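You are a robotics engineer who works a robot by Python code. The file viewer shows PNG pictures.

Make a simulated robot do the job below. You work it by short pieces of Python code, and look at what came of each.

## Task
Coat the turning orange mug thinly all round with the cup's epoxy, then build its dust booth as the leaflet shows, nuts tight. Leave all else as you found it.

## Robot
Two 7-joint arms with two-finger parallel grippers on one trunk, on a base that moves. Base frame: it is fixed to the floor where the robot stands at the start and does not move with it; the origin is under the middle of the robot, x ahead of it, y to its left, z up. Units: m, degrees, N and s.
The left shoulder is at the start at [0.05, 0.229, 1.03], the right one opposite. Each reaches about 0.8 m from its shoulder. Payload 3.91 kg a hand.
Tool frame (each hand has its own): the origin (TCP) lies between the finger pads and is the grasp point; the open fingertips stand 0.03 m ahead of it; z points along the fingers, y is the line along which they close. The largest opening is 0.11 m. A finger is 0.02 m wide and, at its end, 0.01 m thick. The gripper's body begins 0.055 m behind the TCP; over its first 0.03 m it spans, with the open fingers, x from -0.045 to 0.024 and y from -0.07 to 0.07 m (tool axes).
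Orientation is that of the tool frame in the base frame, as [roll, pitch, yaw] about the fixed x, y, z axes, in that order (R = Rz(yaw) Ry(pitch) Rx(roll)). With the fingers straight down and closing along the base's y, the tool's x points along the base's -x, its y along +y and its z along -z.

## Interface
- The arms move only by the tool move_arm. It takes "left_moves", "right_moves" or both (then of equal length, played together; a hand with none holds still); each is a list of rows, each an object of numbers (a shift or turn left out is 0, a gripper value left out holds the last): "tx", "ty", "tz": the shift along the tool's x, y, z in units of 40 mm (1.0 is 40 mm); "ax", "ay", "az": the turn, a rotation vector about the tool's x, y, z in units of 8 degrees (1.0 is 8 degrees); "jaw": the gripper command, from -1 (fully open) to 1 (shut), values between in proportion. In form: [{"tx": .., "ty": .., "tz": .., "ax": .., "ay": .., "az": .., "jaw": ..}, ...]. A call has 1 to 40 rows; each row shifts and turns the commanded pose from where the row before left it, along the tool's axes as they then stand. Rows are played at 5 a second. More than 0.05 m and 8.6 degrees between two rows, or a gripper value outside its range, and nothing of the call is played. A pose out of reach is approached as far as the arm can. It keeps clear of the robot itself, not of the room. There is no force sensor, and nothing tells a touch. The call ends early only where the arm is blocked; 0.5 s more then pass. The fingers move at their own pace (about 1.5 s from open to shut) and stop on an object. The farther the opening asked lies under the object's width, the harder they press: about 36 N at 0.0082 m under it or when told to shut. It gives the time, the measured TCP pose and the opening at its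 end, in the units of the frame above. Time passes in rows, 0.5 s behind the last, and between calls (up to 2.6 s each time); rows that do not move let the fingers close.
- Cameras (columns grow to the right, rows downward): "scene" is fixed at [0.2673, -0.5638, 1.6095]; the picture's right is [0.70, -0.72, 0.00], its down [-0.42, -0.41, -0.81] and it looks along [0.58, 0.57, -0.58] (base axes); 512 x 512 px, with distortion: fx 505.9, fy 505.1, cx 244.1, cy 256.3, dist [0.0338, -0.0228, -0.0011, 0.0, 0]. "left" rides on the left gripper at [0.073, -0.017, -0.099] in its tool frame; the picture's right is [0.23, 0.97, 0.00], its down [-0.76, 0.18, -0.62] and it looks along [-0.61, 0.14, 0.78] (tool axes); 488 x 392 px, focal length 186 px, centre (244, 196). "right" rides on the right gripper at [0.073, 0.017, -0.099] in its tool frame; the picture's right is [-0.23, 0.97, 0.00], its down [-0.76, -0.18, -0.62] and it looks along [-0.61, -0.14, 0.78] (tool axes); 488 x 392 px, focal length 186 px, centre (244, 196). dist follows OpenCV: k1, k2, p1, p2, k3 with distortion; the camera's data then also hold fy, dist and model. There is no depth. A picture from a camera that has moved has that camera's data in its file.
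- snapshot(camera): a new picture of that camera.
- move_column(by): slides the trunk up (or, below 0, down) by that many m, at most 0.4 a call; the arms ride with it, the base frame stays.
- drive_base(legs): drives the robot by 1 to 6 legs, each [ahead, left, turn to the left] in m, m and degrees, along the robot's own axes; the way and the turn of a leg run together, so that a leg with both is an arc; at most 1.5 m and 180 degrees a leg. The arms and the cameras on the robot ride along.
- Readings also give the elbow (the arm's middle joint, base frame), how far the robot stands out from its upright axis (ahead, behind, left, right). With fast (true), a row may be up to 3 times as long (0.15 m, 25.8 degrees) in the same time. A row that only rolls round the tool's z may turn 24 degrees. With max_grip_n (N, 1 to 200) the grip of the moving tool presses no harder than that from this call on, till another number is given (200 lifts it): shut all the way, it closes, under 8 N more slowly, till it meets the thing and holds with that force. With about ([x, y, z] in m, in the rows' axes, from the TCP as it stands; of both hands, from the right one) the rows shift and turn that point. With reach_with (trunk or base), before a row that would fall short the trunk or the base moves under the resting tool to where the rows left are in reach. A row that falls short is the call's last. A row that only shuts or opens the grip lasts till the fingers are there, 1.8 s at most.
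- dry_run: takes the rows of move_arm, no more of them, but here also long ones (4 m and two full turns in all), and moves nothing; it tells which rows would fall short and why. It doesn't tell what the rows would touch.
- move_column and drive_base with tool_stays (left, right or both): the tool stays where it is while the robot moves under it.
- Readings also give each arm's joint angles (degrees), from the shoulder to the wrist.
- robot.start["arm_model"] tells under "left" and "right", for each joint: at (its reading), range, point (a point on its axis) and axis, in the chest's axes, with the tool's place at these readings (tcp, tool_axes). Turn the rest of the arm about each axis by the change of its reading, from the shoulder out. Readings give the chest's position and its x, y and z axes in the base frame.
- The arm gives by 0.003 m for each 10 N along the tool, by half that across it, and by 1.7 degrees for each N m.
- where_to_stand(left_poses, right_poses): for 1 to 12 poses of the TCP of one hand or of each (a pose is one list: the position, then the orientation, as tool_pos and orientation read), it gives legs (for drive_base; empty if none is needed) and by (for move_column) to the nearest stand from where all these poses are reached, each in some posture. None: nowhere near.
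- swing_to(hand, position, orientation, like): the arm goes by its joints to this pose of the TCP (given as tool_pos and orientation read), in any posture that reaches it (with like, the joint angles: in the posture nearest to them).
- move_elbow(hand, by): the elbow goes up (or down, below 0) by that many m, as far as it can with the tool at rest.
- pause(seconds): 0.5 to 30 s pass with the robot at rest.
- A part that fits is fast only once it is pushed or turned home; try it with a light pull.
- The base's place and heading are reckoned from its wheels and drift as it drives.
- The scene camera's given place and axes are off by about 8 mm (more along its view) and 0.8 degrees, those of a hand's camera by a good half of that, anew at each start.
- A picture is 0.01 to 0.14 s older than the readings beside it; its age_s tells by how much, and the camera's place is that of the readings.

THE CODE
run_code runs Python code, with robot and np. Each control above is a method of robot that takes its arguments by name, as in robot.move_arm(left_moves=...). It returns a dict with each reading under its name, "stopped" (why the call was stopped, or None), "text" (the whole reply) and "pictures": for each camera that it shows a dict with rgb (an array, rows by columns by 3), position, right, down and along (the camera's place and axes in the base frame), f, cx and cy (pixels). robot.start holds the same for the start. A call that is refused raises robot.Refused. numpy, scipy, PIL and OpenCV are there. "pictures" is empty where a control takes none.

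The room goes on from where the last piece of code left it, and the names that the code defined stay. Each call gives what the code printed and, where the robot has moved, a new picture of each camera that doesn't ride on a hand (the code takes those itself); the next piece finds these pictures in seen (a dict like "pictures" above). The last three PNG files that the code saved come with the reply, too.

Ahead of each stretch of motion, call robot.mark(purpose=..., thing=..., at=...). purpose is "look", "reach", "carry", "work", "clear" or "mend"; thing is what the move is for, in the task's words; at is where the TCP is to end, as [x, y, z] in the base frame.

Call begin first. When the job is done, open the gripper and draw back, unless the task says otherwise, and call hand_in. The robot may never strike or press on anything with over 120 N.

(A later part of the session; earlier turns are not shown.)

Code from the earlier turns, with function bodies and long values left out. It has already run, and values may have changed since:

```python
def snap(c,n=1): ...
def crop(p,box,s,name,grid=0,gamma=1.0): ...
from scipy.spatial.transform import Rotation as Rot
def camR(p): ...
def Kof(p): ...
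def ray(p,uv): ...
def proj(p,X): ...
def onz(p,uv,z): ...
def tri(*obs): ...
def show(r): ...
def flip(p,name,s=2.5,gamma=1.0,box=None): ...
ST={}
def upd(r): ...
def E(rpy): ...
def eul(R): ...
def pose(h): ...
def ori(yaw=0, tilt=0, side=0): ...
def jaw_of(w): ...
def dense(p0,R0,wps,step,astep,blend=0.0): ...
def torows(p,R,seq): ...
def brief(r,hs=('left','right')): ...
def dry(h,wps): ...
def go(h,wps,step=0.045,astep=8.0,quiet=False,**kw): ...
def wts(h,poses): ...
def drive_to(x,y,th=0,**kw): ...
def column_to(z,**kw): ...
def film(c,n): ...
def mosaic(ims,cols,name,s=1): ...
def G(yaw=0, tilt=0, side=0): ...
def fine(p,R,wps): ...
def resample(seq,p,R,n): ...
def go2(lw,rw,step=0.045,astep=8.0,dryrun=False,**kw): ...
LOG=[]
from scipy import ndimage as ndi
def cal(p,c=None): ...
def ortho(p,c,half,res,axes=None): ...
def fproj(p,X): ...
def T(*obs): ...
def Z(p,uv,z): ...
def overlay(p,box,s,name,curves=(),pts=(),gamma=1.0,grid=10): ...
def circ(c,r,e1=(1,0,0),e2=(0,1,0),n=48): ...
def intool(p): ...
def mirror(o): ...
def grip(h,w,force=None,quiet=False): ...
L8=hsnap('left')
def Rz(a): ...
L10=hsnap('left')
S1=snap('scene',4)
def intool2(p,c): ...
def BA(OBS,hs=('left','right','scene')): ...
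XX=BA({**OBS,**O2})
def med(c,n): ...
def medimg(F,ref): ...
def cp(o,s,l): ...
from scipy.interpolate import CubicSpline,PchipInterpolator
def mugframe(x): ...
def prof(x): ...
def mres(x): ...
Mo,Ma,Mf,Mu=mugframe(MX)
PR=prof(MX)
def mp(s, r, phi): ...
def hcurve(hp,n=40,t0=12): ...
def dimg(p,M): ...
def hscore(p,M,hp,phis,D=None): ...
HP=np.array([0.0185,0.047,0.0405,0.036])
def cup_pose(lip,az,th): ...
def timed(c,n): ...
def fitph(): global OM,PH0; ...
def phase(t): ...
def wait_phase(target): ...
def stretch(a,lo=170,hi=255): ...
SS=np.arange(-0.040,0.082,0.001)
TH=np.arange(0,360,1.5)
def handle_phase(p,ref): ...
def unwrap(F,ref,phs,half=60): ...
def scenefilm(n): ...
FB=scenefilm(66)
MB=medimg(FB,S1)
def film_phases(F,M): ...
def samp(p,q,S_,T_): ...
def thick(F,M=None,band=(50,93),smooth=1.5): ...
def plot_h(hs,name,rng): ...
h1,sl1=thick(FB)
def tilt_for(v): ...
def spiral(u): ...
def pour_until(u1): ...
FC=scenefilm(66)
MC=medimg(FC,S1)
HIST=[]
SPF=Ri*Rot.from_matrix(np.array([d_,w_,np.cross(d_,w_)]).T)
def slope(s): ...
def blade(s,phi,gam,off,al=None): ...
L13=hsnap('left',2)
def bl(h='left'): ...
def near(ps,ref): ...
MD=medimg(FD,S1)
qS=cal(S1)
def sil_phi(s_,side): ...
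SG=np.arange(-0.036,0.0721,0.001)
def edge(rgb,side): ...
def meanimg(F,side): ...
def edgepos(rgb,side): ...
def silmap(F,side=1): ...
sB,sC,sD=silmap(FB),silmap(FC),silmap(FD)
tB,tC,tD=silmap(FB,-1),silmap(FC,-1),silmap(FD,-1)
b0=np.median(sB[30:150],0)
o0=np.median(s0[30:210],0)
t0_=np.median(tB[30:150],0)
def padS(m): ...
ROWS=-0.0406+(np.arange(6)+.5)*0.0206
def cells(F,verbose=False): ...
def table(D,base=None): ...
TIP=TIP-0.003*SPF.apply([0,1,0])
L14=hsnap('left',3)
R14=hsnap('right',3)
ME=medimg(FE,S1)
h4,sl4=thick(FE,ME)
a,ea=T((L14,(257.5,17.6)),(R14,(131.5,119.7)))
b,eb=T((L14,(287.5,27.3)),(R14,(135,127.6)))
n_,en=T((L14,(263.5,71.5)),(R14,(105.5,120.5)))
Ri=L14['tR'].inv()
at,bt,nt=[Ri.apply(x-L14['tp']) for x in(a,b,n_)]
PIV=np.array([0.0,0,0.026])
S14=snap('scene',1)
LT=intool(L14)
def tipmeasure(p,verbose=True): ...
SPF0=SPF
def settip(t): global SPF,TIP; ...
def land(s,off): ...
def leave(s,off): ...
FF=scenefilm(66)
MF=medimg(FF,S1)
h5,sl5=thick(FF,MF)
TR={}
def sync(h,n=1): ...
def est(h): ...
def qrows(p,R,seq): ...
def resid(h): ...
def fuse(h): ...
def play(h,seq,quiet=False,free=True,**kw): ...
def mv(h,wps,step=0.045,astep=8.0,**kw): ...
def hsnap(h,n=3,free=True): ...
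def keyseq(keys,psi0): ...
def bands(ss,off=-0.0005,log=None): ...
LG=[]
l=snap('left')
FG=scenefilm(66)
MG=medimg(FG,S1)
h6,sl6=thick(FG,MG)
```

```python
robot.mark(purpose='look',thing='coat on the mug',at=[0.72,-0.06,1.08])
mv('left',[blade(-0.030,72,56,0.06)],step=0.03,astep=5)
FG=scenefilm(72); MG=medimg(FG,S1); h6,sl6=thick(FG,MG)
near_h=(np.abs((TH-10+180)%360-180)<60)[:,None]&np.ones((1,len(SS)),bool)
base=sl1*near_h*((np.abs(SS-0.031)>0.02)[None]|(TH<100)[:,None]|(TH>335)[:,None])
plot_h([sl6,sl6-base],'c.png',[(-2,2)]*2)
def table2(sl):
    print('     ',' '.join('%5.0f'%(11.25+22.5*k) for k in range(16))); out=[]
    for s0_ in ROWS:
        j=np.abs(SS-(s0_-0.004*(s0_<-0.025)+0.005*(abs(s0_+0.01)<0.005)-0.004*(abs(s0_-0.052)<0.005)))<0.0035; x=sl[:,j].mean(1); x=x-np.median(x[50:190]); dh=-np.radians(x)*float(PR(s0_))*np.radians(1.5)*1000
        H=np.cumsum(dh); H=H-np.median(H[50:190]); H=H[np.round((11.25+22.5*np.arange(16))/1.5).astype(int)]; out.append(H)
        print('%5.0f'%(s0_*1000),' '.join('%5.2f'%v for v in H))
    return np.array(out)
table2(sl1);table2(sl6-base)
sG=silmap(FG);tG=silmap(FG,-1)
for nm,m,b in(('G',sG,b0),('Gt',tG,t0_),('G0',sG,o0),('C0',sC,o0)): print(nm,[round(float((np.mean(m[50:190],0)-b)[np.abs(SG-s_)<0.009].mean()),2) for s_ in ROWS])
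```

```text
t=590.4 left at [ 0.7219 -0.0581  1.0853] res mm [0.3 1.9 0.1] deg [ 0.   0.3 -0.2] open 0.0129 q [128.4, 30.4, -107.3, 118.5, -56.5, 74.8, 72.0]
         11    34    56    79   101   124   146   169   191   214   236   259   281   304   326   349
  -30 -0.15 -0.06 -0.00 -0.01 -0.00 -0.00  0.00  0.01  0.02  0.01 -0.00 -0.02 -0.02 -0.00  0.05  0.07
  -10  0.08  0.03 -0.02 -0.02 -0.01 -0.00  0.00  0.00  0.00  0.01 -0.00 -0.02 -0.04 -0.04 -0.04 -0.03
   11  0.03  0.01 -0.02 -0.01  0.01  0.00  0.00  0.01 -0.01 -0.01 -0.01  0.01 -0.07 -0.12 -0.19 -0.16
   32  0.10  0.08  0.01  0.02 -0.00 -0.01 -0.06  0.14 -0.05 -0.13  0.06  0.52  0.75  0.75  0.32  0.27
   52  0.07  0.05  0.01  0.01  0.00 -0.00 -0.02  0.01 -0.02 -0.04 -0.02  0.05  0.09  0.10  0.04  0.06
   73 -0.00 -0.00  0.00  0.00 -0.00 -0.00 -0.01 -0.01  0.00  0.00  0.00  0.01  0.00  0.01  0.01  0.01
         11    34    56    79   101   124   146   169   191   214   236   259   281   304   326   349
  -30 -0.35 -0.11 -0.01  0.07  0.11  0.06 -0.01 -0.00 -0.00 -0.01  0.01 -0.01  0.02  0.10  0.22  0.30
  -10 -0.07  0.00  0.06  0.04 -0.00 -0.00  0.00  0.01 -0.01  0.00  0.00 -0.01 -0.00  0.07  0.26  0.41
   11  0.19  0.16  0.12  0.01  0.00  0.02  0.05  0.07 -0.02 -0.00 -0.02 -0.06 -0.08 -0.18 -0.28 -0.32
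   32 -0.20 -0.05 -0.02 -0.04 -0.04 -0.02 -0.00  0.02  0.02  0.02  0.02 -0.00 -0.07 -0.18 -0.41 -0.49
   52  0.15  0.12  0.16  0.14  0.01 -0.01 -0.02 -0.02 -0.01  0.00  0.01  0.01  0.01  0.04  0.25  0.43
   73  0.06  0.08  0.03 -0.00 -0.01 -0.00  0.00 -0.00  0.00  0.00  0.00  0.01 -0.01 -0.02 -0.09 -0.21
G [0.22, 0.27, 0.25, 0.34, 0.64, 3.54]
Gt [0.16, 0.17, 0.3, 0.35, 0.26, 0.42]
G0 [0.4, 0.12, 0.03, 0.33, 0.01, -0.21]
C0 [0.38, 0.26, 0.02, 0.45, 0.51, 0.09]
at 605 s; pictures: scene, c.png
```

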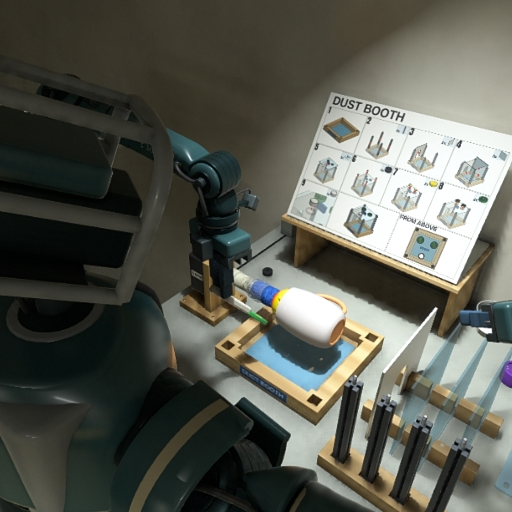

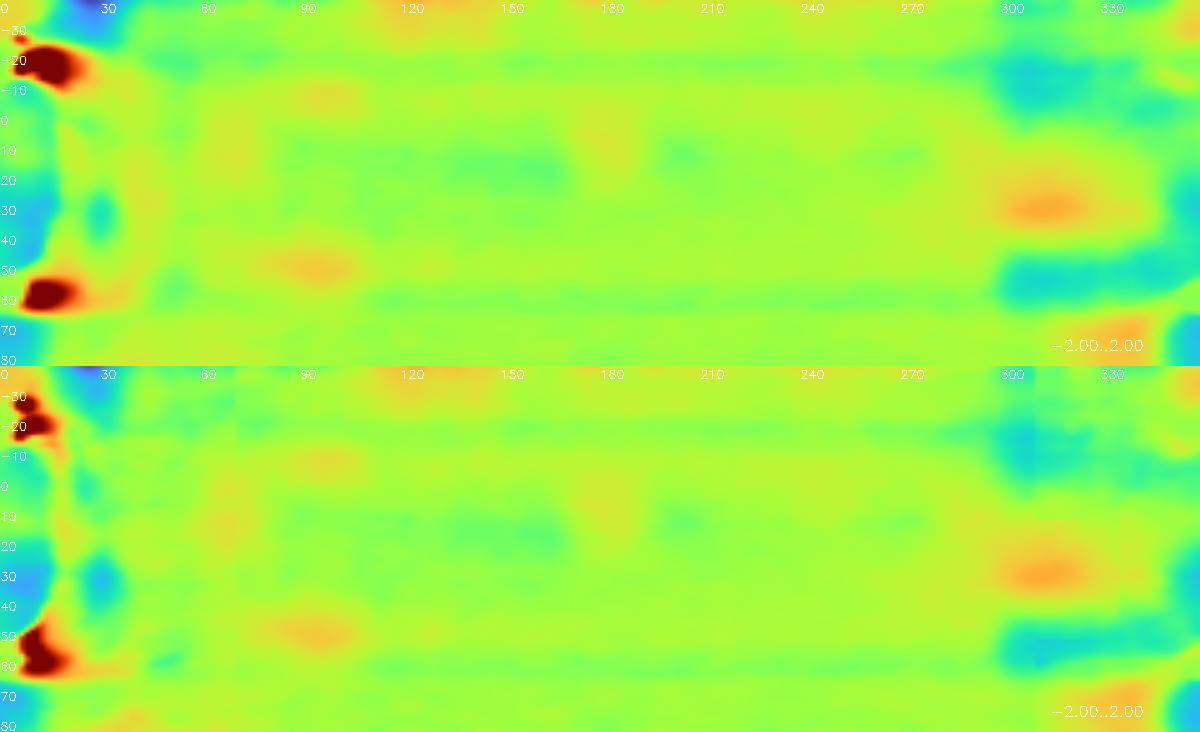

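```python
def thick(F,M=None,band=(52,93),smooth=1.5):
    M=medimg(F,S1) if M is None else M
    ph,d=film_phases(F,M); q=cal(S1)
    st=np.array([p['rgb'].mean(2) for p in F],np.float32); m=np.median(st,0); sd=st.std(0)
    ref=(m>130)&(m<215)&(sd<np.percentile(sd[(m>130)&(m<215)],70)); ref[265:385,245:355]=False
    PHI=np.arange(band[0],band[1],1.5); T_,S_=np.meshgrid(PHI,SS,indexing='ij')
    gains=np.array([a[ref].mean() for a in st]); gains/=gains.mean()
    C=np.array([samp(p,q,S_,T_)/g_ for p,g_ in zip(F,gains)]); col=np.median(C,0); I0=col.mean(2)
    g=ndi.gaussian_filter(np.gradient(I0,1.5,axis=0),(1,2),mode='nearest'); okm=(np.abs(col[...,0]-col[...,2])<25)&(I0>100)&(g<-0.3)
    uv=proj(q,mp(S_,PR(S_),T_).reshape(-1,3)); hs,hr=hcurve(HP,60,-5)
    num=np.zeros((len(TH),len(SS)));den=num.copy()
    for c,h in zip(C,ph):
        dd=c.mean(2)-I0; w=okm&(np.abs(dd)<45)
        if -10<(h+180)%360-180<150:
            huv=proj(q,mp(hs,hr,h)); w&=np.sqrt(((uv[:,None]-huv[None])**2).sum(2)).min(1).reshape(T_.shape)>6
        k=np.round(((PHI-h)%360)/1.5).astype(int)%len(TH); num[k]+=w*dd*g; den[k]+=w*g*g
    sl=ndi.gaussian_filter(num,smooth,mode=('wrap','nearest'))/(ndi.gaussian_filter(den,smooth,mode=('wrap','nearest'))+0.3)
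    return gains,sl
def table2(sl):
    print('     ',' '.join('%5.0f'%(11.25+22.5*k) for k in range(16))); out=[]
    for s0_ in ROWS:
        j=np.abs(SS-(s0_-0.004*(s0_<-0.025)+0.003*(abs(s0_+0.01)<0.005)-0.003*(abs(s0_-0.052)<0.005)))<0.0035; x=sl[:,j].mean(1); x=x-np.median(x[50:190]); dh=-np.radians(x)*float(PR(s0_))*np.radians(1.5)*1000
        H=np.cumsum(dh); H=H-np.median(H[50:190]); H=H[np.round((11.25+22.5*np.arange(16))/1.5).astype(int)]; out.append(H)
        print('%5.0f'%(s0_*1000),' '.join('%5.2f'%v for v in H))
    return np.array(out)
g1,sB_=thick(FB,MB); g2,sC_=thick(FC,MC); g3,sG_=thick(FG,MG); print(g3.std())
for x in(sB_,sC_,sG_): table2(x)
plot_h([sB_,sC_,sG_],'c.png',[(-2,2)]*3)
```

```text
5.492965e-05
         11    34    56    79   101   124   146   169   191   214   236   259   281   304   326   349
  -30  0.02  0.00  0.00 -0.01 -0.00  0.00  0.01  0.02  0.02 -0.00 -0.01 -0.01 -0.02 -0.01  0.02  0.03
  -10  0.49  0.08 -0.02 -0.02 -0.01  0.00  0.01  0.01  0.00  0.00 -0.00 -0.00 -0.03 -0.05 -0.06 -0.06
   11  0.28  0.08 -0.01 -0.00  0.01  0.01  0.01  0.02 -0.02 -0.03 -0.02  0.01 -0.07 -0.15 -0.24 -0.22
   32  0.32  0.15  0.01  0.02 -0.00 -0.01 -0.06  0.14 -0.06 -0.14  0.04  0.52  0.74  0.73  0.28  0.23
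   52  0.31  0.11  0.02  0.01  0.00  0.00 -0.01  0.01 -0.03 -0.05 -0.03  0.02  0.05  0.05 -0.02 -0.00
   73  0.03  0.02  0.00 -0.00 -0.01 -0.01 -0.00 -0.00  0.00  0.00  0.00  0.01  0.00 -0.00 -0.00 -0.01
         11    34    56    79   101   124   146   169   191   214   236   259   281   304   326   349
  -30  0.00  0.46  0.17  0.08 -0.01 -0.10 -0.08 -0.07  0.04  0.05  0.35 -0.02  0.03  0.21  0.17  0.52
  -10  0.47  0.41  0.05  0.16 -0.05  0.06 -0.08  0.18 -0.03 -0.02  0.13 -0.27 -0.08 -0.31 -0.38 -0.09
   11  0.33  0.10 -0.04 -0.10 -0.16 -0.04  0.11  0.29 -0.02  0.02  0.09 -0.06 -0.11 -0.30 -0.41 -0.38
   32  0.44  0.18 -0.02 -0.00 -0.02 -0.04 -0.06  0.15 -0.02 -0.09  0.43  0.67  0.79  0.62  0.25  0.21
   52  0.78  0.46 -0.00 -0.07  0.11 -0.01  0.05  0.09  0.03 -0.05 -0.03  0.00 -0.27 -0.64 -0.70 -1.06
   73 -0.75 -0.65 -0.53 -0.53 -0.61 -0.32  0.13  0.31  0.39  0.03  0.00 -0.01 -0.02  0.01  0.08  0.03
         11    34    56    79   101   124   146   169   191   214   236   259   281   304   326   349
  -30 -0.38 -0.06  0.06  0.09  0.10  0.04 -0.02 -0.00 -0.00 -0.00  0.01 -0.01  0.02  0.10  0.29  0.43
  -10  0.33  0.13  0.13  0.09 -0.00 -0.01 -0.00  0.01 -0.00  0.01  0.00 -0.01 -0.01  0.08  0.34  0.54
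   11  0.22  0.17  0.10 -0.02 -0.05 -0.03  0.02  0.07 -0.00  0.03  0.03 -0.01 -0.02 -0.10 -0.14 -0.07
   32  0.03  0.10  0.04 -0.01 -0.05 -0.03 -0.01  0.02  0.03  0.03  0.03  0.00 -0.07 -0.17 -0.36 -0.36
   52  0.44  0.28  0.26  0.19  0.03 -0.01 -0.02 -0.01 -0.00  0.00  0.01  0.00 -0.01  0.03  0.29  0.56
   73  0.10  0.15  0.09  0.02 -0.02 -0.02 -0.01 -0.00  0.01  0.00  0.01  0.00 -0.02 -0.03 -0.05 -0.10
at 605 s; pictures: c.png
```

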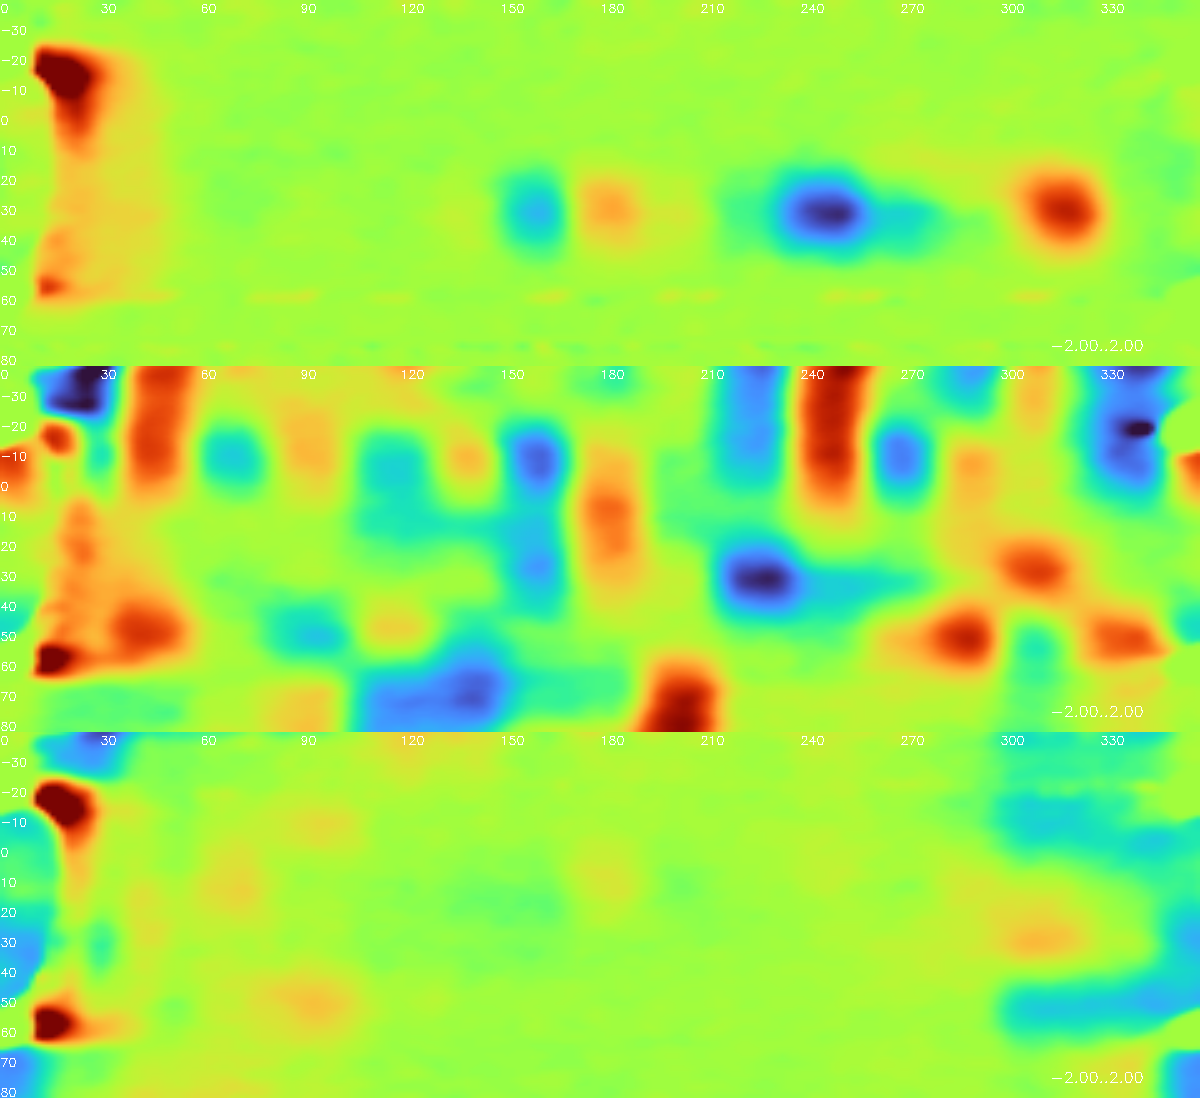

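```python
from scipy.special import erf
def hat(x,w,sg):
    ramp=lambda y:0.5*y*(1+erf(y/sg/2**.5))+sg/np.sqrt(2*np.pi)*np.exp(-y*y/2/sg/sg); step=lambda y:0.5*(1+erf(y/sg/2**.5))
    return (ramp(x+w)-2*ramp(x)+ramp(x-w))/w,(step(x+w)-2*step(x)+step(x-w))/w
def gather(F,M=None,ref=None):
    M=medimg(F,S1) if M is None else M; ph,d=film_phases(F,M); q=qS
    PHI=np.arange(50,94,2.); ss=SS[3:-4:2]; T_,S_=np.meshgrid(PHI,ss,indexing='ij')
    C=np.array([samp(p,q,S_,T_) for p in F]); col=np.median(C,0); I0=col.mean(2)
    g=ndi.gaussian_filter(np.gradient(I0,2.,axis=0),(0.7,1),mode='nearest'); okm=ndi.binary_erosion((np.abs(col[...,0]-col[...,2])<25)&(I0>95),border_value=1)&(g<-0.3)
    X=mp(S_,PR(S_),T_); v=q['position']-X; er=np.cos(np.radians(T_))[...,None]*Mu+np.sin(np.radians(T_))[...,None]*Mf; tt=-np.sin(np.radians(T_))[...,None]*Mu+np.cos(np.radians(T_))[...,None]*Mf
    tn=(v*tt).sum(2)/((v*er).sum(2)-PR.derivative()(S_)*(v@Ma))
    uv=proj(q,X.reshape(-1,3)); hs,hr=hcurve(HP,60,-5); out=[]
    for c,h in zip(C,ph):
        dd=c.mean(2)-I0; w=okm&(np.abs(dd)<45); th=(T_-h)%360
        if -10<(h+180)%360-180<150:
            huv=proj(q,mp(hs,hr,h)); w&=np.sqrt(((uv[:,None]-huv[None])**2).sum(2)).min(1).reshape(T_.shape)>6
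        out.append(np.c_[th[w],S_[w],T_[w],g[w],tn[w],dd[w]])
    return np.vstack(out)
def aomap(D):
    A=np.zeros((120,62));W=A.copy(); i=(D[:,0]/3).astype(int)%120; j=np.round((D[:,1]+0.04)/0.002).astype(int)
    m=(D[:,0]<60); np.add.at(A,(i[m],j[m]),D[m,5]); np.add.at(W,(i[m],j[m]),1); return ndi.gaussian_filter(A,0.6)/(ndi.gaussian_filter(W,0.6)+0.05)
def fitcells(D,ka=0.3,sg=(4,0.003),ao=None,th0=11.25,show=True):
    th,s_,ph,g,tn,dd=D.T; dd=dd.copy(); wt=np.ones(len(dd))
    if ao is not None:
        a=ao[(th/3).astype(int)%120,np.round((s_+0.04)/0.002).astype(int)]; dd-=a; wt=1/np.sqrt(1+(a/2)**2)
    Bt,dBt=hat((th[:,None]-(th0+22.5*np.arange(16))+180)%360-180,22.5,sg[0])
    R8=np.r_[ROWS[0]-0.0206,ROWS,ROWS[-1]+0.0206]; Bs,dBs=hat(s_[:,None]-R8,0.0206,sg[1])
    for B in(Bs,dBs): B[:,1]+=B[:,0];B[:,-2]+=B[:,-1]
    Bs,dBs=Bs[:,1:-1],dBs[:,1:-1]; r=PR(s_)[:,None]*1000
    At=np.degrees(-np.degrees(dBt)/r+Bt*tn[:,None]/r)
    A=(Bs[:,:,None]*At[:,None]+ka*np.degrees(dBs/1000)[:,:,None]*Bt[:,None]).reshape(len(dd),96)*g[:,None]
    A*=wt[:,None]; y=dd*wt; h=np.linalg.solve(A.T@A+np.eye(96)*20,A.T@y); H=h.reshape(6,16); rms=np.sqrt(np.mean((A@h-y)**2))
    if show:
        print('     ',' '.join('%5.0f'%(11.25+22.5*k) for k in range(16)))
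        for i in range(6): print('%5.0f'%(ROWS[i]*1000),' '.join('%5.2f'%v for v in H[i]))
    return H,rms
GB=gather(FB,MB); AO=aomap(GB); GC=gather(FC,MC); GG=gather(FG,MG)
for ka in(-0.2,0,0.1,0.2,0.3): print(ka,[round(fitcells(D,ka,ao=AO,show=False)[1],4) for D in(GB,GC)])
for th0 in(7,9,11,13): print(th0,[round(fitcells(D,0.1,ao=AO,th0=th0,show=False)[1],4) for D in(GB,GC)])
for D in(GB,GC,GG): fitcells(D,0.1,ao=AO)
```

```text
-0.2 [np.float64(0.7218), np.float64(1.0773)]
0 [np.float64(0.6763), np.float64(1.0264)]
0.1 [np.float64(0.6715), np.float64(1.0311)]
0.2 [np.float64(0.6821), np.float64(1.0523)]
0.3 [np.float64(0.6997), np.float64(1.0801)]
7 [np.float64(0.7431), np.float64(1.2773)]
9 [np.float64(0.7014), np.float64(1.1127)]
11 [np.float64(0.6734), np.float64(1.0321)]
13 [np.float64(0.6702), np.float64(1.0818)]
         11    34    56    79   101   124   146   169   191   214   236   259   281   304   326   349
  -30  0.01 -0.01 -0.01 -0.02 -0.01 -0.00  0.01  0.02  0.00 -0.01 -0.01 -0.01 -0.01 -0.00  0.01  0.02
  -10 -0.02 -0.05 -0.06 -0.03 -0.01  0.01  0.02  0.02  0.02  0.02  0.01  0.01  0.01  0.01  0.00  0.01
   11  0.04  0.04  0.01  0.02  0.04  0.04  0.04  0.05  0.02  0.02  0.03  0.06 -0.01 -0.04 -0.07 -0.00
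   32 -0.06 -0.02 -0.06 -0.01 -0.03 -0.00 -0.08  0.23 -0.07 -0.13  0.08  0.63  0.67  0.52 -0.12 -0.10
   52  0.06  0.01 -0.01 -0.02 -0.01 -0.00  0.01 -0.02 -0.01  0.01  0.01 -0.07 -0.10 -0.13 -0.08 -0.02
   73 -0.17 -0.19 -0.18 -0.16 -0.18 -0.21 -0.22 -0.18 -0.19 -0.23 -0.25 -0.16 -0.09  0.00 -0.03 -0.06
         11    34    56    79   101   124   146   169   191   214   236   259   281   304   326   349
  -30  0.18  0.70  0.16  0.02 -0.06 -0.17 -0.09 -0.07  0.04 -0.01  0.33 -0.18 -0.08  0.12 -0.07  0.33
  -10 -0.15  0.38 -0.10  0.21 -0.09  0.15 -0.10  0.33  0.08  0.10  0.36 -0.19  0.26 -0.05 -0.05  0.47
   11 -0.02 -0.06 -0.02 -0.08 -0.08  0.11  0.25  0.41 -0.03  0.09  0.14 -0.00  0.02 -0.11 -0.12 -0.05
   32 -0.08 -0.18 -0.23 -0.12 -0.08 -0.09 -0.15  0.16 -0.04 -0.10  0.53  0.65  0.64  0.31 -0.21 -0.12
   52 -0.05 -0.12 -0.42 -0.31  0.05 -0.03  0.22  0.28  0.27  0.18  0.10  0.12 -0.19 -0.50 -0.13 -0.53
   73 -0.05  0.04  0.18  0.15 -0.10  0.23  0.58  0.61  0.56 -0.06 -0.07 -0.12 -0.11 -0.02  0.04 -0.02
         11    34    56    79   101   124   146   169   191   214   236   259   281   304   326   349
  -30  0.10  0.41  0.34  0.26  0.18  0.06 -0.03 -0.01 -0.03 -0.04 -0.03 -0.06 -0.05  0.02  0.14  0.20
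  -10  0.48  0.42  0.33  0.19  0.01 -0.03 -0.02 -0.03 -0.04 -0.03 -0.03 -0.05 -0.05  0.05  0.30  0.43
   11  0.04  0.18  0.13 -0.04 -0.01  0.02  0.07  0.14  0.01  0.06  0.05  0.00  0.01 -0.09 -0.15 -0.06
   32  0.24  0.53  0.37  0.25  0.14  0.11  0.10  0.10  0.09  0.07  0.05  0.03 -0.03 -0.10 -0.24 -0.16
   52  0.67  0.45  0.34  0.18 -0.05 -0.08 -0.07 -0.05 -0.04 -0.03 -0.03 -0.03 -0.04  0.01  0.30  0.53
   73  0.18  0.18  0.06 -0.02 -0.03 -0.02  0.01  0.02  0.04  0.03  0.04  0.04  0.02  0.02 -0.03 -0.17
at 605 s; pictures: none, as the robot has not moved
```

```python
_=fitcells(gather(FF,MF),0.05,ao=AO)
_=fitcells(GG,0.05,ao=AO)
upd(robot.pause(seconds=30))
FH=scenefilm(66); HH,_=fitcells(gather(FH),0.05,ao=AO)
```

```text
11    34    56    79   101   124   146   169   191   214   236   259   281   304   326   349
  -30  0.17  0.46  0.36  0.28  0.15 -0.01 -0.06 -0.02 -0.05 -0.05 -0.02 -0.06 -0.05 -0.01  0.12  0.22
  -10  0.86  0.71  0.32  0.06  0.04  0.05  0.04  0.04  0.02  0.01  0.01 -0.02 -0.02 -0.03  0.02  0.38
   11  0.09  0.24  0.09 -0.02 -0.03 -0.00  0.05  0.12 -0.01  0.03  0.05  0.00  0.03 -0.07 -0.12 -0.03
   32  0.10  0.35  0.25  0.17  0.13  0.13  0.10  0.09  0.08  0.06  0.05  0.03 -0.09 -0.15 -0.27 -0.23
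   52 -0.13 -0.10 -0.16 -0.29 -0.17  0.21  0.32  0.26  0.23  0.13  0.10  0.12 -0.20 -0.33 -0.03 -0.38
   73 -0.05  0.07  0.13  0.12 -0.05  0.09  0.40  0.41  0.41 -0.05 -0.05 -0.09 -0.07 -0.02  0.03 -0.03
         11    34    56    79   101   124   146   169   191   214   236   259   281   304   326   349
  -30  0.08  0.40  0.33  0.25  0.17  0.06 -0.03 -0.01 -0.03 -0.04 -0.02 -0.05 -0.04  0.02  0.13  0.20
  -10  0.51  0.46  0.37  0.23  0.04  0.00  0.00 -0.01 -0.03 -0.02 -0.03 -0.05 -0.05  0.05  0.30  0.44
   11  0.07  0.18  0.12 -0.05 -0.03 -0.00  0.04  0.11 -0.01  0.04  0.03 -0.01  0.00 -0.10 -0.14 -0.03
   32  0.21  0.50  0.35  0.23  0.13  0.11  0.10  0.11  0.11  0.08  0.07  0.04 -0.02 -0.09 -0.25 -0.19
   52  0.64  0.44  0.35  0.19 -0.04 -0.08 -0.06 -0.05 -0.04 -0.03 -0.03 -0.03 -0.03  0.02  0.31  0.53
   73  0.20  0.19  0.08 -0.00 -0.01 -0.00  0.02  0.03  0.04  0.04  0.04  0.04  0.02  0.01 -0.04 -0.16
         11    34    56    79   101   124   146   169   191   214   236   259   281   304   326   349
  -30  0.01  0.32  0.27  0.21  0.15  0.08 -0.02 -0.03 -0.03 -0.04 -0.03 -0.06 -0.04  0.03  0.13  0.16
  -10  0.44  0.38  0.32  0.25  0.07 -0.01 -0.02 -0.03 -0.05 -0.05 -0.05 -0.07 -0.05  0.11  0.27  0.39
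   11  0.08  0.17  0.18 -0.05 -0.02  0.01  0.05  0.10 -0.02  0.05  0.04  0.01  0.01 -0.10 -0.12 -0.03
   32  0.16  0.48  0.35  0.27  0.17  0.12  0.09  0.10  0.10  0.07  0.06  0.03 -0.02 -0.09 -0.25 -0.20
   52  0.63  0.37  0.27  0.20  0.06 -0.04 -0.06 -0.05 -0.05 -0.04 -0.03 -0.03 -0.03  0.10  0.30  0.25
   73  0.14  0.25  0.16  0.05 -0.01 -0.00  0.02  0.03  0.03  0.03  0.03  0.03  0.01 -0.01 -0.03 -0.14
at 652 s; pictures: scene
```

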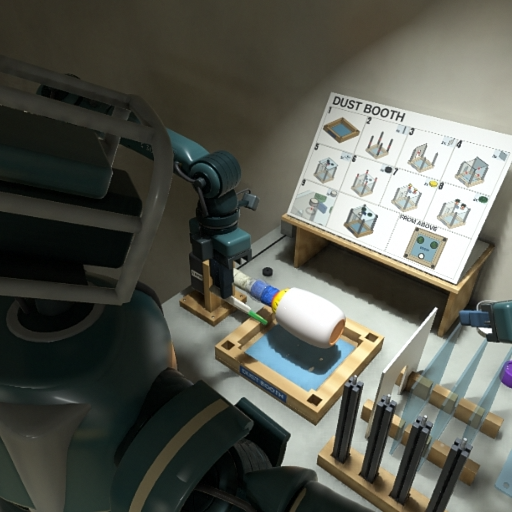

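```python
def axial(th,s0_,s1_,s_next,off=0.001):
    p,R=est('left'); sa=float((p+R.apply(TIP)-Mo)@Ma); o=-th
    keys=[(o+20,sa,72,56,0.06),(o+46,s0_,50,66,0.06),(o+58,s0_,52,64,0.052),(o+68,s0_,63,55,0.022),(o+77,s0_,75,46,0.004),(o+83,s0_,83,44,off),(o+104,(s0_+s1_)/2,104,40,off),(o+124,s1_,124,36,off),(o+130,s1_,127,35,0.006),(o+142,s1_,112,38,0.035),(o+160,(s1_+s_next)/2,88,47,0.06),(o+176,s_next,72,56,0.06)]
    K=np.array(keys,float); f=PchipInterpolator(K[:,0],K[:,1:])
    psi=near(wait_phase((o+15)%360),o+15)+30*0.06; seq=[]
    while psi<K[-1,0]:
        psi+=6; seq.append(blade(*f(np.clip(psi,K[0,0],K[-1,0])))+(None,))
    r=play('left',seq); settip(tipmeasure(snap('left'))); return r
dry('left',[blade(-0.027,50,66,0.06),blade(-0.027,83,44,0),blade(0.055,127,35,0.006),blade(0.055,88,47,0.06)])
robot.mark(purpose='work',thing='spread the epoxy with the spatula',at=[0.74,-0.15,0.99])
axial(-35,-0.027,0.033,-0.03)
FI=scenefilm(66); HI,_=fitcells(gather(FI),0.05,ao=AO); print(np.round(HI-HH,2)[:,[12,13,14,15,0,1]])
```

```text
every row is in reach
t=663.6 left at [ 0.7219 -0.0581  1.0853] res mm [-1.2  0.2 -0.3] deg [ 0.1 -0.1 -0. ] open 0.0129 q [123.6, 31.5, -101.9, 118.9, -59.7, 78.4, 75.1]
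tip px [268.   33.8] [ 0.0868 -0.0014  0.1349] angle 38.6
         11    34    56    79   101   124   146   169   191   214   236   259   281   304   326   349
  -30  0.05  0.34  0.30  0.24  0.17  0.09 -0.01 -0.01 -0.04 -0.06 -0.03 -0.06 -0.05  0.01  0.07  0.18
  -10  0.43  0.39  0.33  0.25  0.10  0.01 -0.02 -0.02 -0.03 -0.03 -0.03 -0.04 -0.01  0.09  0.03  0.37
   11  0.03  0.15  0.19 -0.05 -0.04  0.00  0.05  0.10 -0.03  0.03  0.02  0.00 -0.01 -0.08 -0.06 -0.09
   32  0.11  0.43  0.34  0.26  0.17  0.11  0.08  0.09  0.09  0.05  0.03  0.00 -0.05 -0.07 -0.03 -0.25
   52  0.59  0.38  0.28  0.21  0.09 -0.03 -0.06 -0.05 -0.05 -0.04 -0.04 -0.04 -0.03  0.09  0.21  0.21
   73  0.12  0.24  0.15  0.05 -0.02 -0.02  0.00  0.02  0.04  0.03  0.04  0.03  0.01 -0.00 -0.01 -0.14
[[-0.   -0.02 -0.07  0.02  0.04  0.02]
 [ 0.04 -0.01 -0.24 -0.02 -0.01  0.01]
 [-0.02  0.03  0.06 -0.05 -0.04 -0.03]
 [-0.03  0.02  0.22 -0.05 -0.05 -0.05]
 [ 0.   -0.01 -0.09 -0.04 -0.05  0.01]
 [ 0.    0.    0.02  0.   -0.02 -0.01]]
at 677 s; pictures: scene
```

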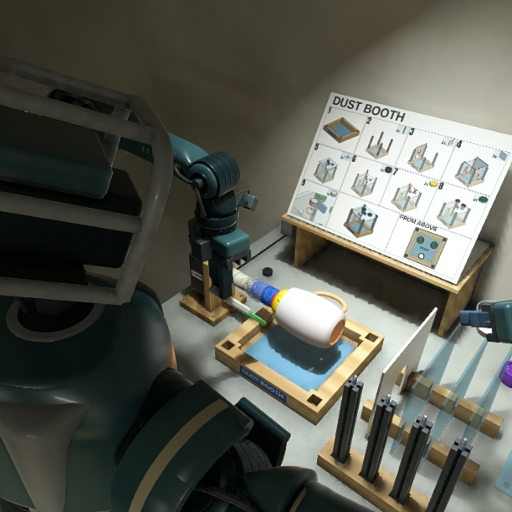

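```python
axial(-16.5,-0.027,0.050,-0.02)
axial(-56,-0.020,0.020,-0.03)
FJ=scenefilm(66); HJ,_=fitcells(gather(FJ),0.05,ao=AO); print(np.round(HJ-HI,2)[:,[12,13,14,15,0,1]])
sJ=silmap(FJ);tJ=silmap(FJ,-1)
for nm,m,b in(('J',sJ,b0),('Jt',tJ,t0_),('J-C',sJ,np.mean(sC[50:190],0)),('Jt-Ct',tJ,np.mean(tC[50:190],0))): print(nm,[round(float((np.mean(m[50:190],0)-b)[np.abs(SG-s_)<0.009].mean()),2) for s_ in ROWS])
crop(medimg(FJ,S1),(210,260,390,420),6,'c.png',10)
```

```text
t=698.9 left at [ 0.72   -0.0757  1.0864] res mm [0.3 0.2 1. ] deg [ 0.1 -0.2  0.1] open 0.0129 q [120.5, 28.2, -98.0, 117.3, -61.9, 80.7, 81.6]
tip px [266.5  37.1] [ 0.0842 -0.0019  0.1368] angle 37.2
t=712.3 left at [ 0.7209 -0.0597  1.0854] res mm [ 0.6 -1.7 -1. ] deg [-0.1 -0.2 -0.1] open 0.0129 q [117.9, 32.0, -95.3, 119.8, -64.7, 82.1, 79.1]
tip px [266.5  38.4] [ 0.0833 -0.0015  0.1376] angle 36.7
         11    34    56    79   101   124   146   169   191   214   236   259   281   304   326   349
  -30  0.04  0.32  0.28  0.22  0.16  0.09 -0.01 -0.02 -0.04 -0.05 -0.04 -0.06 -0.05  0.03  0.08  0.14
  -10  0.37  0.37  0.32  0.26  0.13  0.03  0.01  0.00 -0.02 -0.01 -0.03 -0.04 -0.02  0.01  0.03  0.03
   11  0.01  0.12  0.17 -0.07 -0.03  0.01  0.04  0.09 -0.05  0.03  0.03  0.00 -0.00  0.01 -0.05  0.03
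   32  0.08  0.42  0.33  0.26  0.16  0.10  0.07  0.06  0.06  0.03  0.01 -0.02 -0.07 -0.11 -0.02  0.00
   52  0.52  0.36  0.28  0.22  0.11 -0.02 -0.06 -0.04 -0.05 -0.04 -0.04 -0.05 -0.03  0.09  0.21  0.26
   73  0.12  0.25  0.16  0.06 -0.02 -0.03 -0.00  0.01  0.02  0.02  0.03  0.03  0.01 -0.01 -0.01 -0.12
[[-0.01  0.02  0.01 -0.05 -0.01 -0.02]
 [-0.01 -0.09 -0.   -0.34 -0.06 -0.02]
 [ 0.01  0.08  0.01  0.11 -0.02 -0.03]
 [-0.03 -0.04  0.01  0.26 -0.03 -0.01]
 [-0.    0.01  0.    0.05 -0.06 -0.01]
 [ 0.   -0.01  0.01  0.01 -0.    0.01]]
J [0.26, 0.26, 0.28, 0.37, 0.66, 3.54]
Jt [0.17, 0.19, 0.3, 0.36, 0.29, 0.43]
J-C [0.06, -0.15, 0.03, -0.09, -0.48, -0.3]
Jt-Ct [0.01, -0.14, 0.01, -0.07, -0.4, -0.07]
at 726 s; pictures: scene, c.png
```

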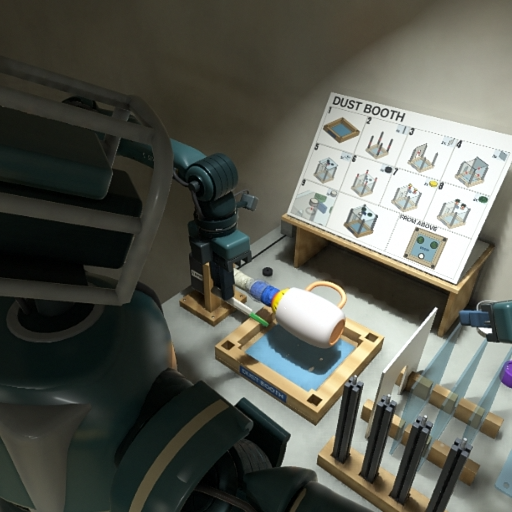

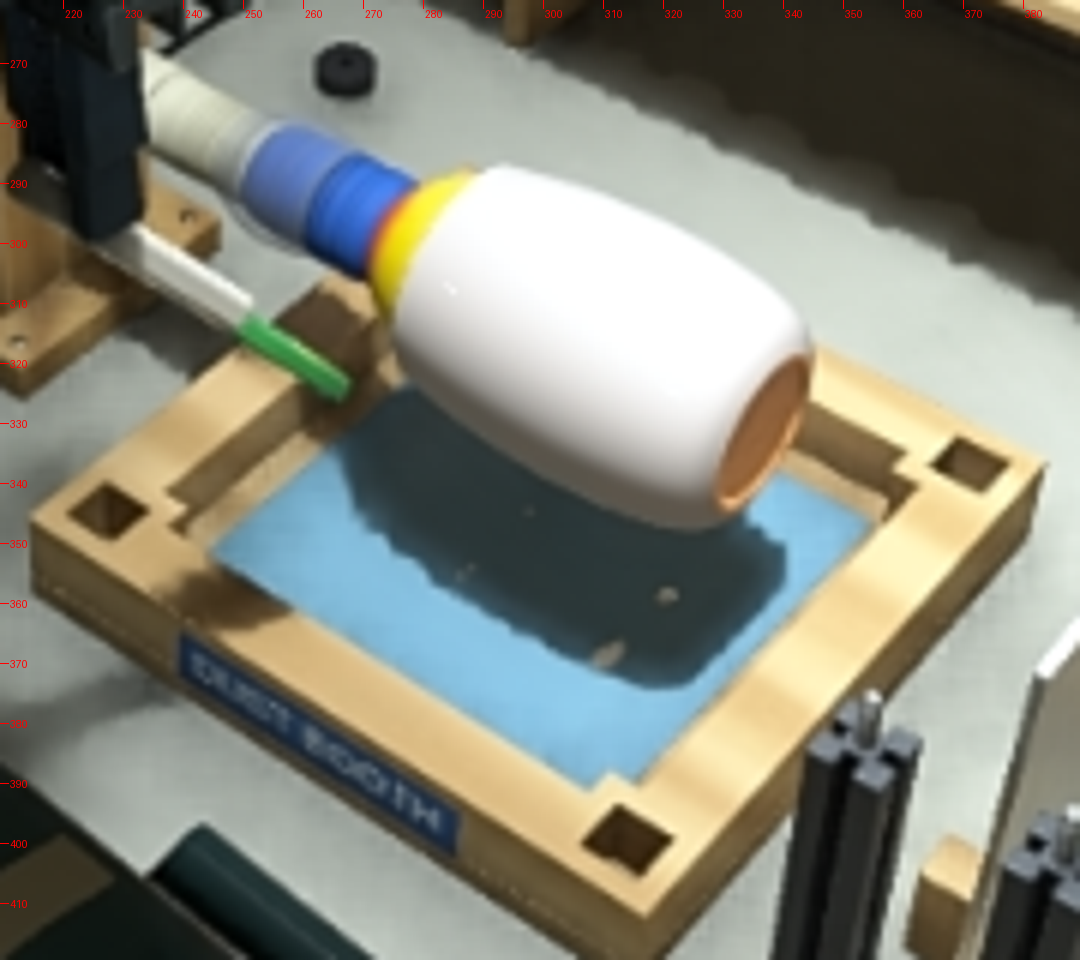

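```python
axial(-17,0.036,0.066,-0.03,off=0.002)
FK=scenefilm(66); HK,_=fitcells(gather(FK),0.05,ao=AO)
mosaic([m['rgb'][335:390,265:345] for m in(MC,MD,ME,MF,MG,medimg(FH,S1),medimg(FJ,S1),medimg(FK,S1))],4,'a.png',4)
```

```text
Traceback (most recent call last):
  File "code65", line 2, in <module>
    axial(-17,0.036,0.066,-0.03,off=0.002)
    ~~~~~^^^^^^^^^^^^^^^^^^^^^^^^^^^^^^^^^
  File "code63", line 9, in axial
    r=play('left',seq); settip(tipmeasure(snap('left'))); return r
  File "code58", line 22, in play
    r=upd(robot.move_arm(**{h+'_moves':rows[i:i+40]},**kw))
          ~~~~~~~~~~~~~~^^^^^^^^^^^^^^^^^^^^^^^^^^^^^^^^^^
Refused: row 22 steps farther than a row can; nothing moved
at 741 s; pictures: scene
```

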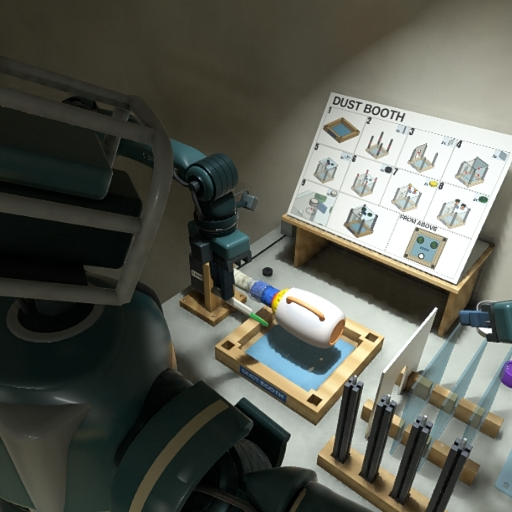

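```python
def axial(th,s0_,s1_,s_next,off=0.001):
    p,R=est('left'); sa=float((p+R.apply(TIP)-Mo)@Ma); o=-th
    keys=[(o+2,sa,72,56,0.06),(o+46,s0_,50,66,0.06),(o+58,s0_,52,64,0.052),(o+68,s0_,63,55,0.022),(o+77,s0_,75,46,0.004),(o+83,s0_,83,44,off),(o+100,(s0_+s1_)/2,100,41,off),(o+116,s1_,116,38,off),(o+123,s1_,119,37,0.007),(o+140,s1_-0.01,105,41,0.04),(o+172,(s1_+s_next)/2,86,48,0.06),(o+205,s_next,72,56,0.06)]
    K=np.array(keys,float); f=PchipInterpolator(K[:,0],K[:,1:])
    psi=near(wait_phase(o%360),o)+30*0.06; seq=[]
    while psi<K[-1,0]:
        psi+=6; seq.append(blade(*f(np.clip(psi,K[0,0],K[-1,0])))+(None,))
    r=play('left',seq); settip(tipmeasure(snap('left'))); return r
axial(-17,0.038,0.066,-0.03,off=0.002)
FK=scenefilm(66); HK,_=fitcells(gather(FK),0.05,ao=AO)
mosaic([m['rgb'][335:390,265:345] for m in(MC,MD,ME,MF,MG,medimg(FH,S1),medimg(FJ,S1),medimg(FK,S1))],4,'a.png',4)
```

```text
t=760.0 left at [ 0.7207 -0.0593  1.0854] res mm [ 0.4 -0.4 -0.6] deg [ 0.3 -0.2  0.2] open 0.0129 q [120.6, 32.1, -98.2, 120.4, -63.9, 80.1, 78.5]
tip px [266.  39.] [ 0.0828 -0.0019  0.1379] angle 36.5
         11    34    56    79   101   124   146   169   191   214   236   259   281   304   326   349
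  -30  0.00  0.27  0.24  0.18  0.14  0.08 -0.01 -0.03 -0.04 -0.05 -0.04 -0.05 -0.05  0.03  0.09  0.12
  -10  0.34  0.32  0.28  0.24  0.13  0.02 -0.02 -0.01 -0.03 -0.03 -0.04 -0.05 -0.03  0.00  0.05  0.09
   11  0.01  0.11  0.18 -0.09 -0.03  0.00  0.05  0.09 -0.04  0.03  0.03  0.00  0.00  0.01 -0.05  0.03
   32  0.08  0.40  0.32  0.26  0.17  0.11  0.06  0.05  0.06  0.03  0.01 -0.03 -0.07 -0.10 -0.04  0.00
   52  0.43  0.29  0.23  0.19  0.10 -0.01 -0.07 -0.06 -0.07 -0.05 -0.04 -0.04 -0.03  0.10  0.21  0.21
   73  0.10  0.24  0.16  0.06 -0.02 -0.04 -0.02 -0.01  0.01  0.00  0.01  0.00 -0.02 -0.04 -0.01  0.02
at 774 s; pictures: scene, a.png
```

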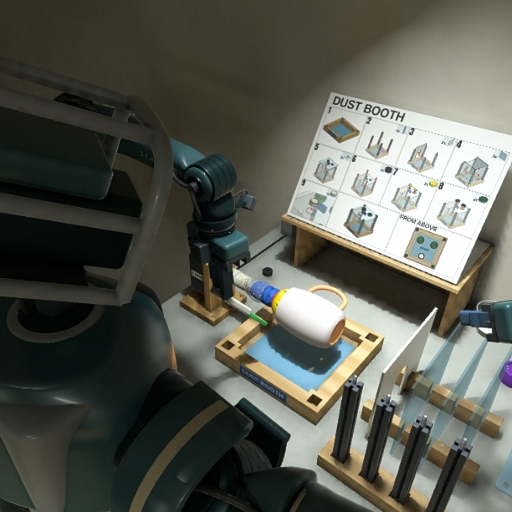

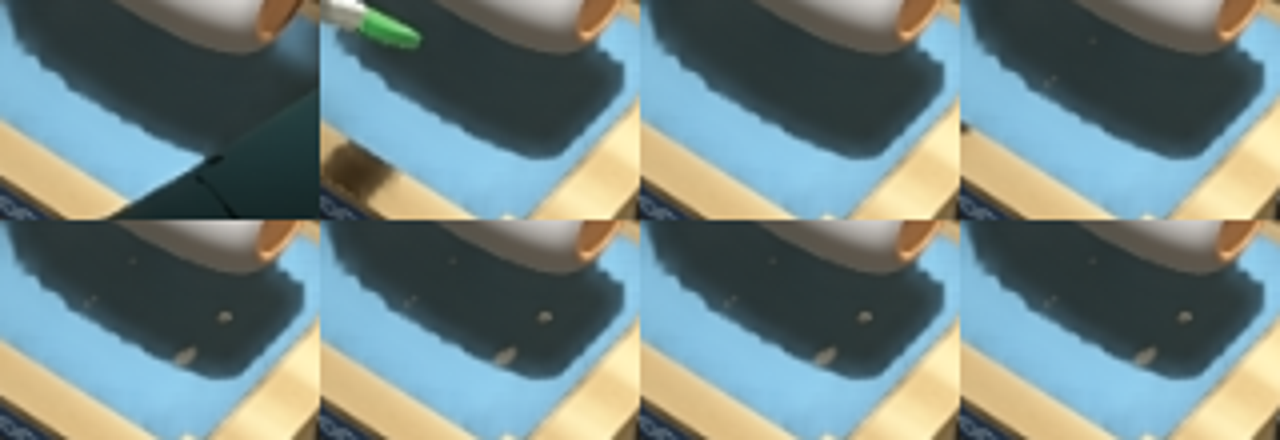

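```python
def syncall(): sync('left');sync('right')
def go2(lw,rw,step=0.045,astep=8.0,free=True,**kw):
    pl,Rl=est('left');pr,Rr=est('right')
    a=dense(pl,Rl,lw,step,astep);b=dense(pr,Rr,rw,step,astep);n=max(len(a),len(b))
    a,pl,Rl=qrows(pl,Rl,resample(a,pl,Rl,n));b,pr,Rr=qrows(pr,Rr,resample(b,pr,Rr,n))
    for i in range(0,n,40):
        r=upd(robot.move_arm(left_moves=a[i:i+40],right_moves=b[i:i+40],**kw))
        if r['stopped']: print('STOPPED',r['text'].split('\nt:')[0][:600]); syncall(); brief(r); return r
    TR['left'][:2]=pl,Rl; TR['right'][:2]=pr,Rr
    for h in('left','right'):
        e,ea=resid(h); print('t=%s %s at %s res mm %s deg %s open %s q %s'%(r['t'],h,TR[h][0],np.round(e*1000,1),np.round(ea,1),r[h+'_opening'],r[h+'_joint angles']))
        if free: fuse(h)
    return r
def drive_to(x,y,th=0,**kw):
    X,Y,T_=ST['robot x, y, heading']; c,s=np.cos(np.radians(T_)),np.sin(np.radians(T_)); dx,dy=x-X,y-Y
    r=upd(robot.drive_base(legs=[[float(dx*c+dy*s),float(-dx*s+dy*c),float(th-T_)]],**kw)); brief(r); syncall()
    if r['stopped']: print(r['text'][:400])
    return r
def column_to(z,**kw):
    r=upd(robot.move_column(by=float(z-ST['chest position'][2]),**kw)); brief(r); syncall(); return r
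robot.mark(purpose='carry',thing='spatula and epoxy cup back to their places',at=[0.86,-1.09,1.14])
mv('left',[([0.74,0.0,1.13],G(-3,15)),([0.82,0.06,1.14],G(3,43,-4))])
drive_to(0.42,-1.31,-0.7)
L15=hsnap('left');R15=hsnap('right')
flip(L15,'a.png');flip(R15,'b.png')
```

```text
t=775.6 left at [0.82 0.06 1.14] res mm [-0.9  1.   0.2] deg [-0.1  0.2 -0.2] open 0.0129 q [128.1, 55.3, -103.2, 132.2, -103.4, 77.7, 82.7]
t=786.3 stop=None base=[0.408, -1.3025, 0.5] cz=1.155
  left [0.8377, -1.1131, 1.1398] [174.4, -42.6, 6.2] open=0.0129 q=[128.2, 55.2, -103.2, 132.1, -103.3, 77.8, 82.7] elb=[0.6076, -0.8241, 1.2666]
  right [0.8963, -1.614, 1.1501] [-179.8, -49.7, 57.7] open=0.0439 q=[127.1, 76.3, -112.4, 98.0, -49.1, 62.6, -40.5] elb=[0.5385, -1.8255, 1.2036]
at 788 s; pictures: scene, a.png, b.png
```

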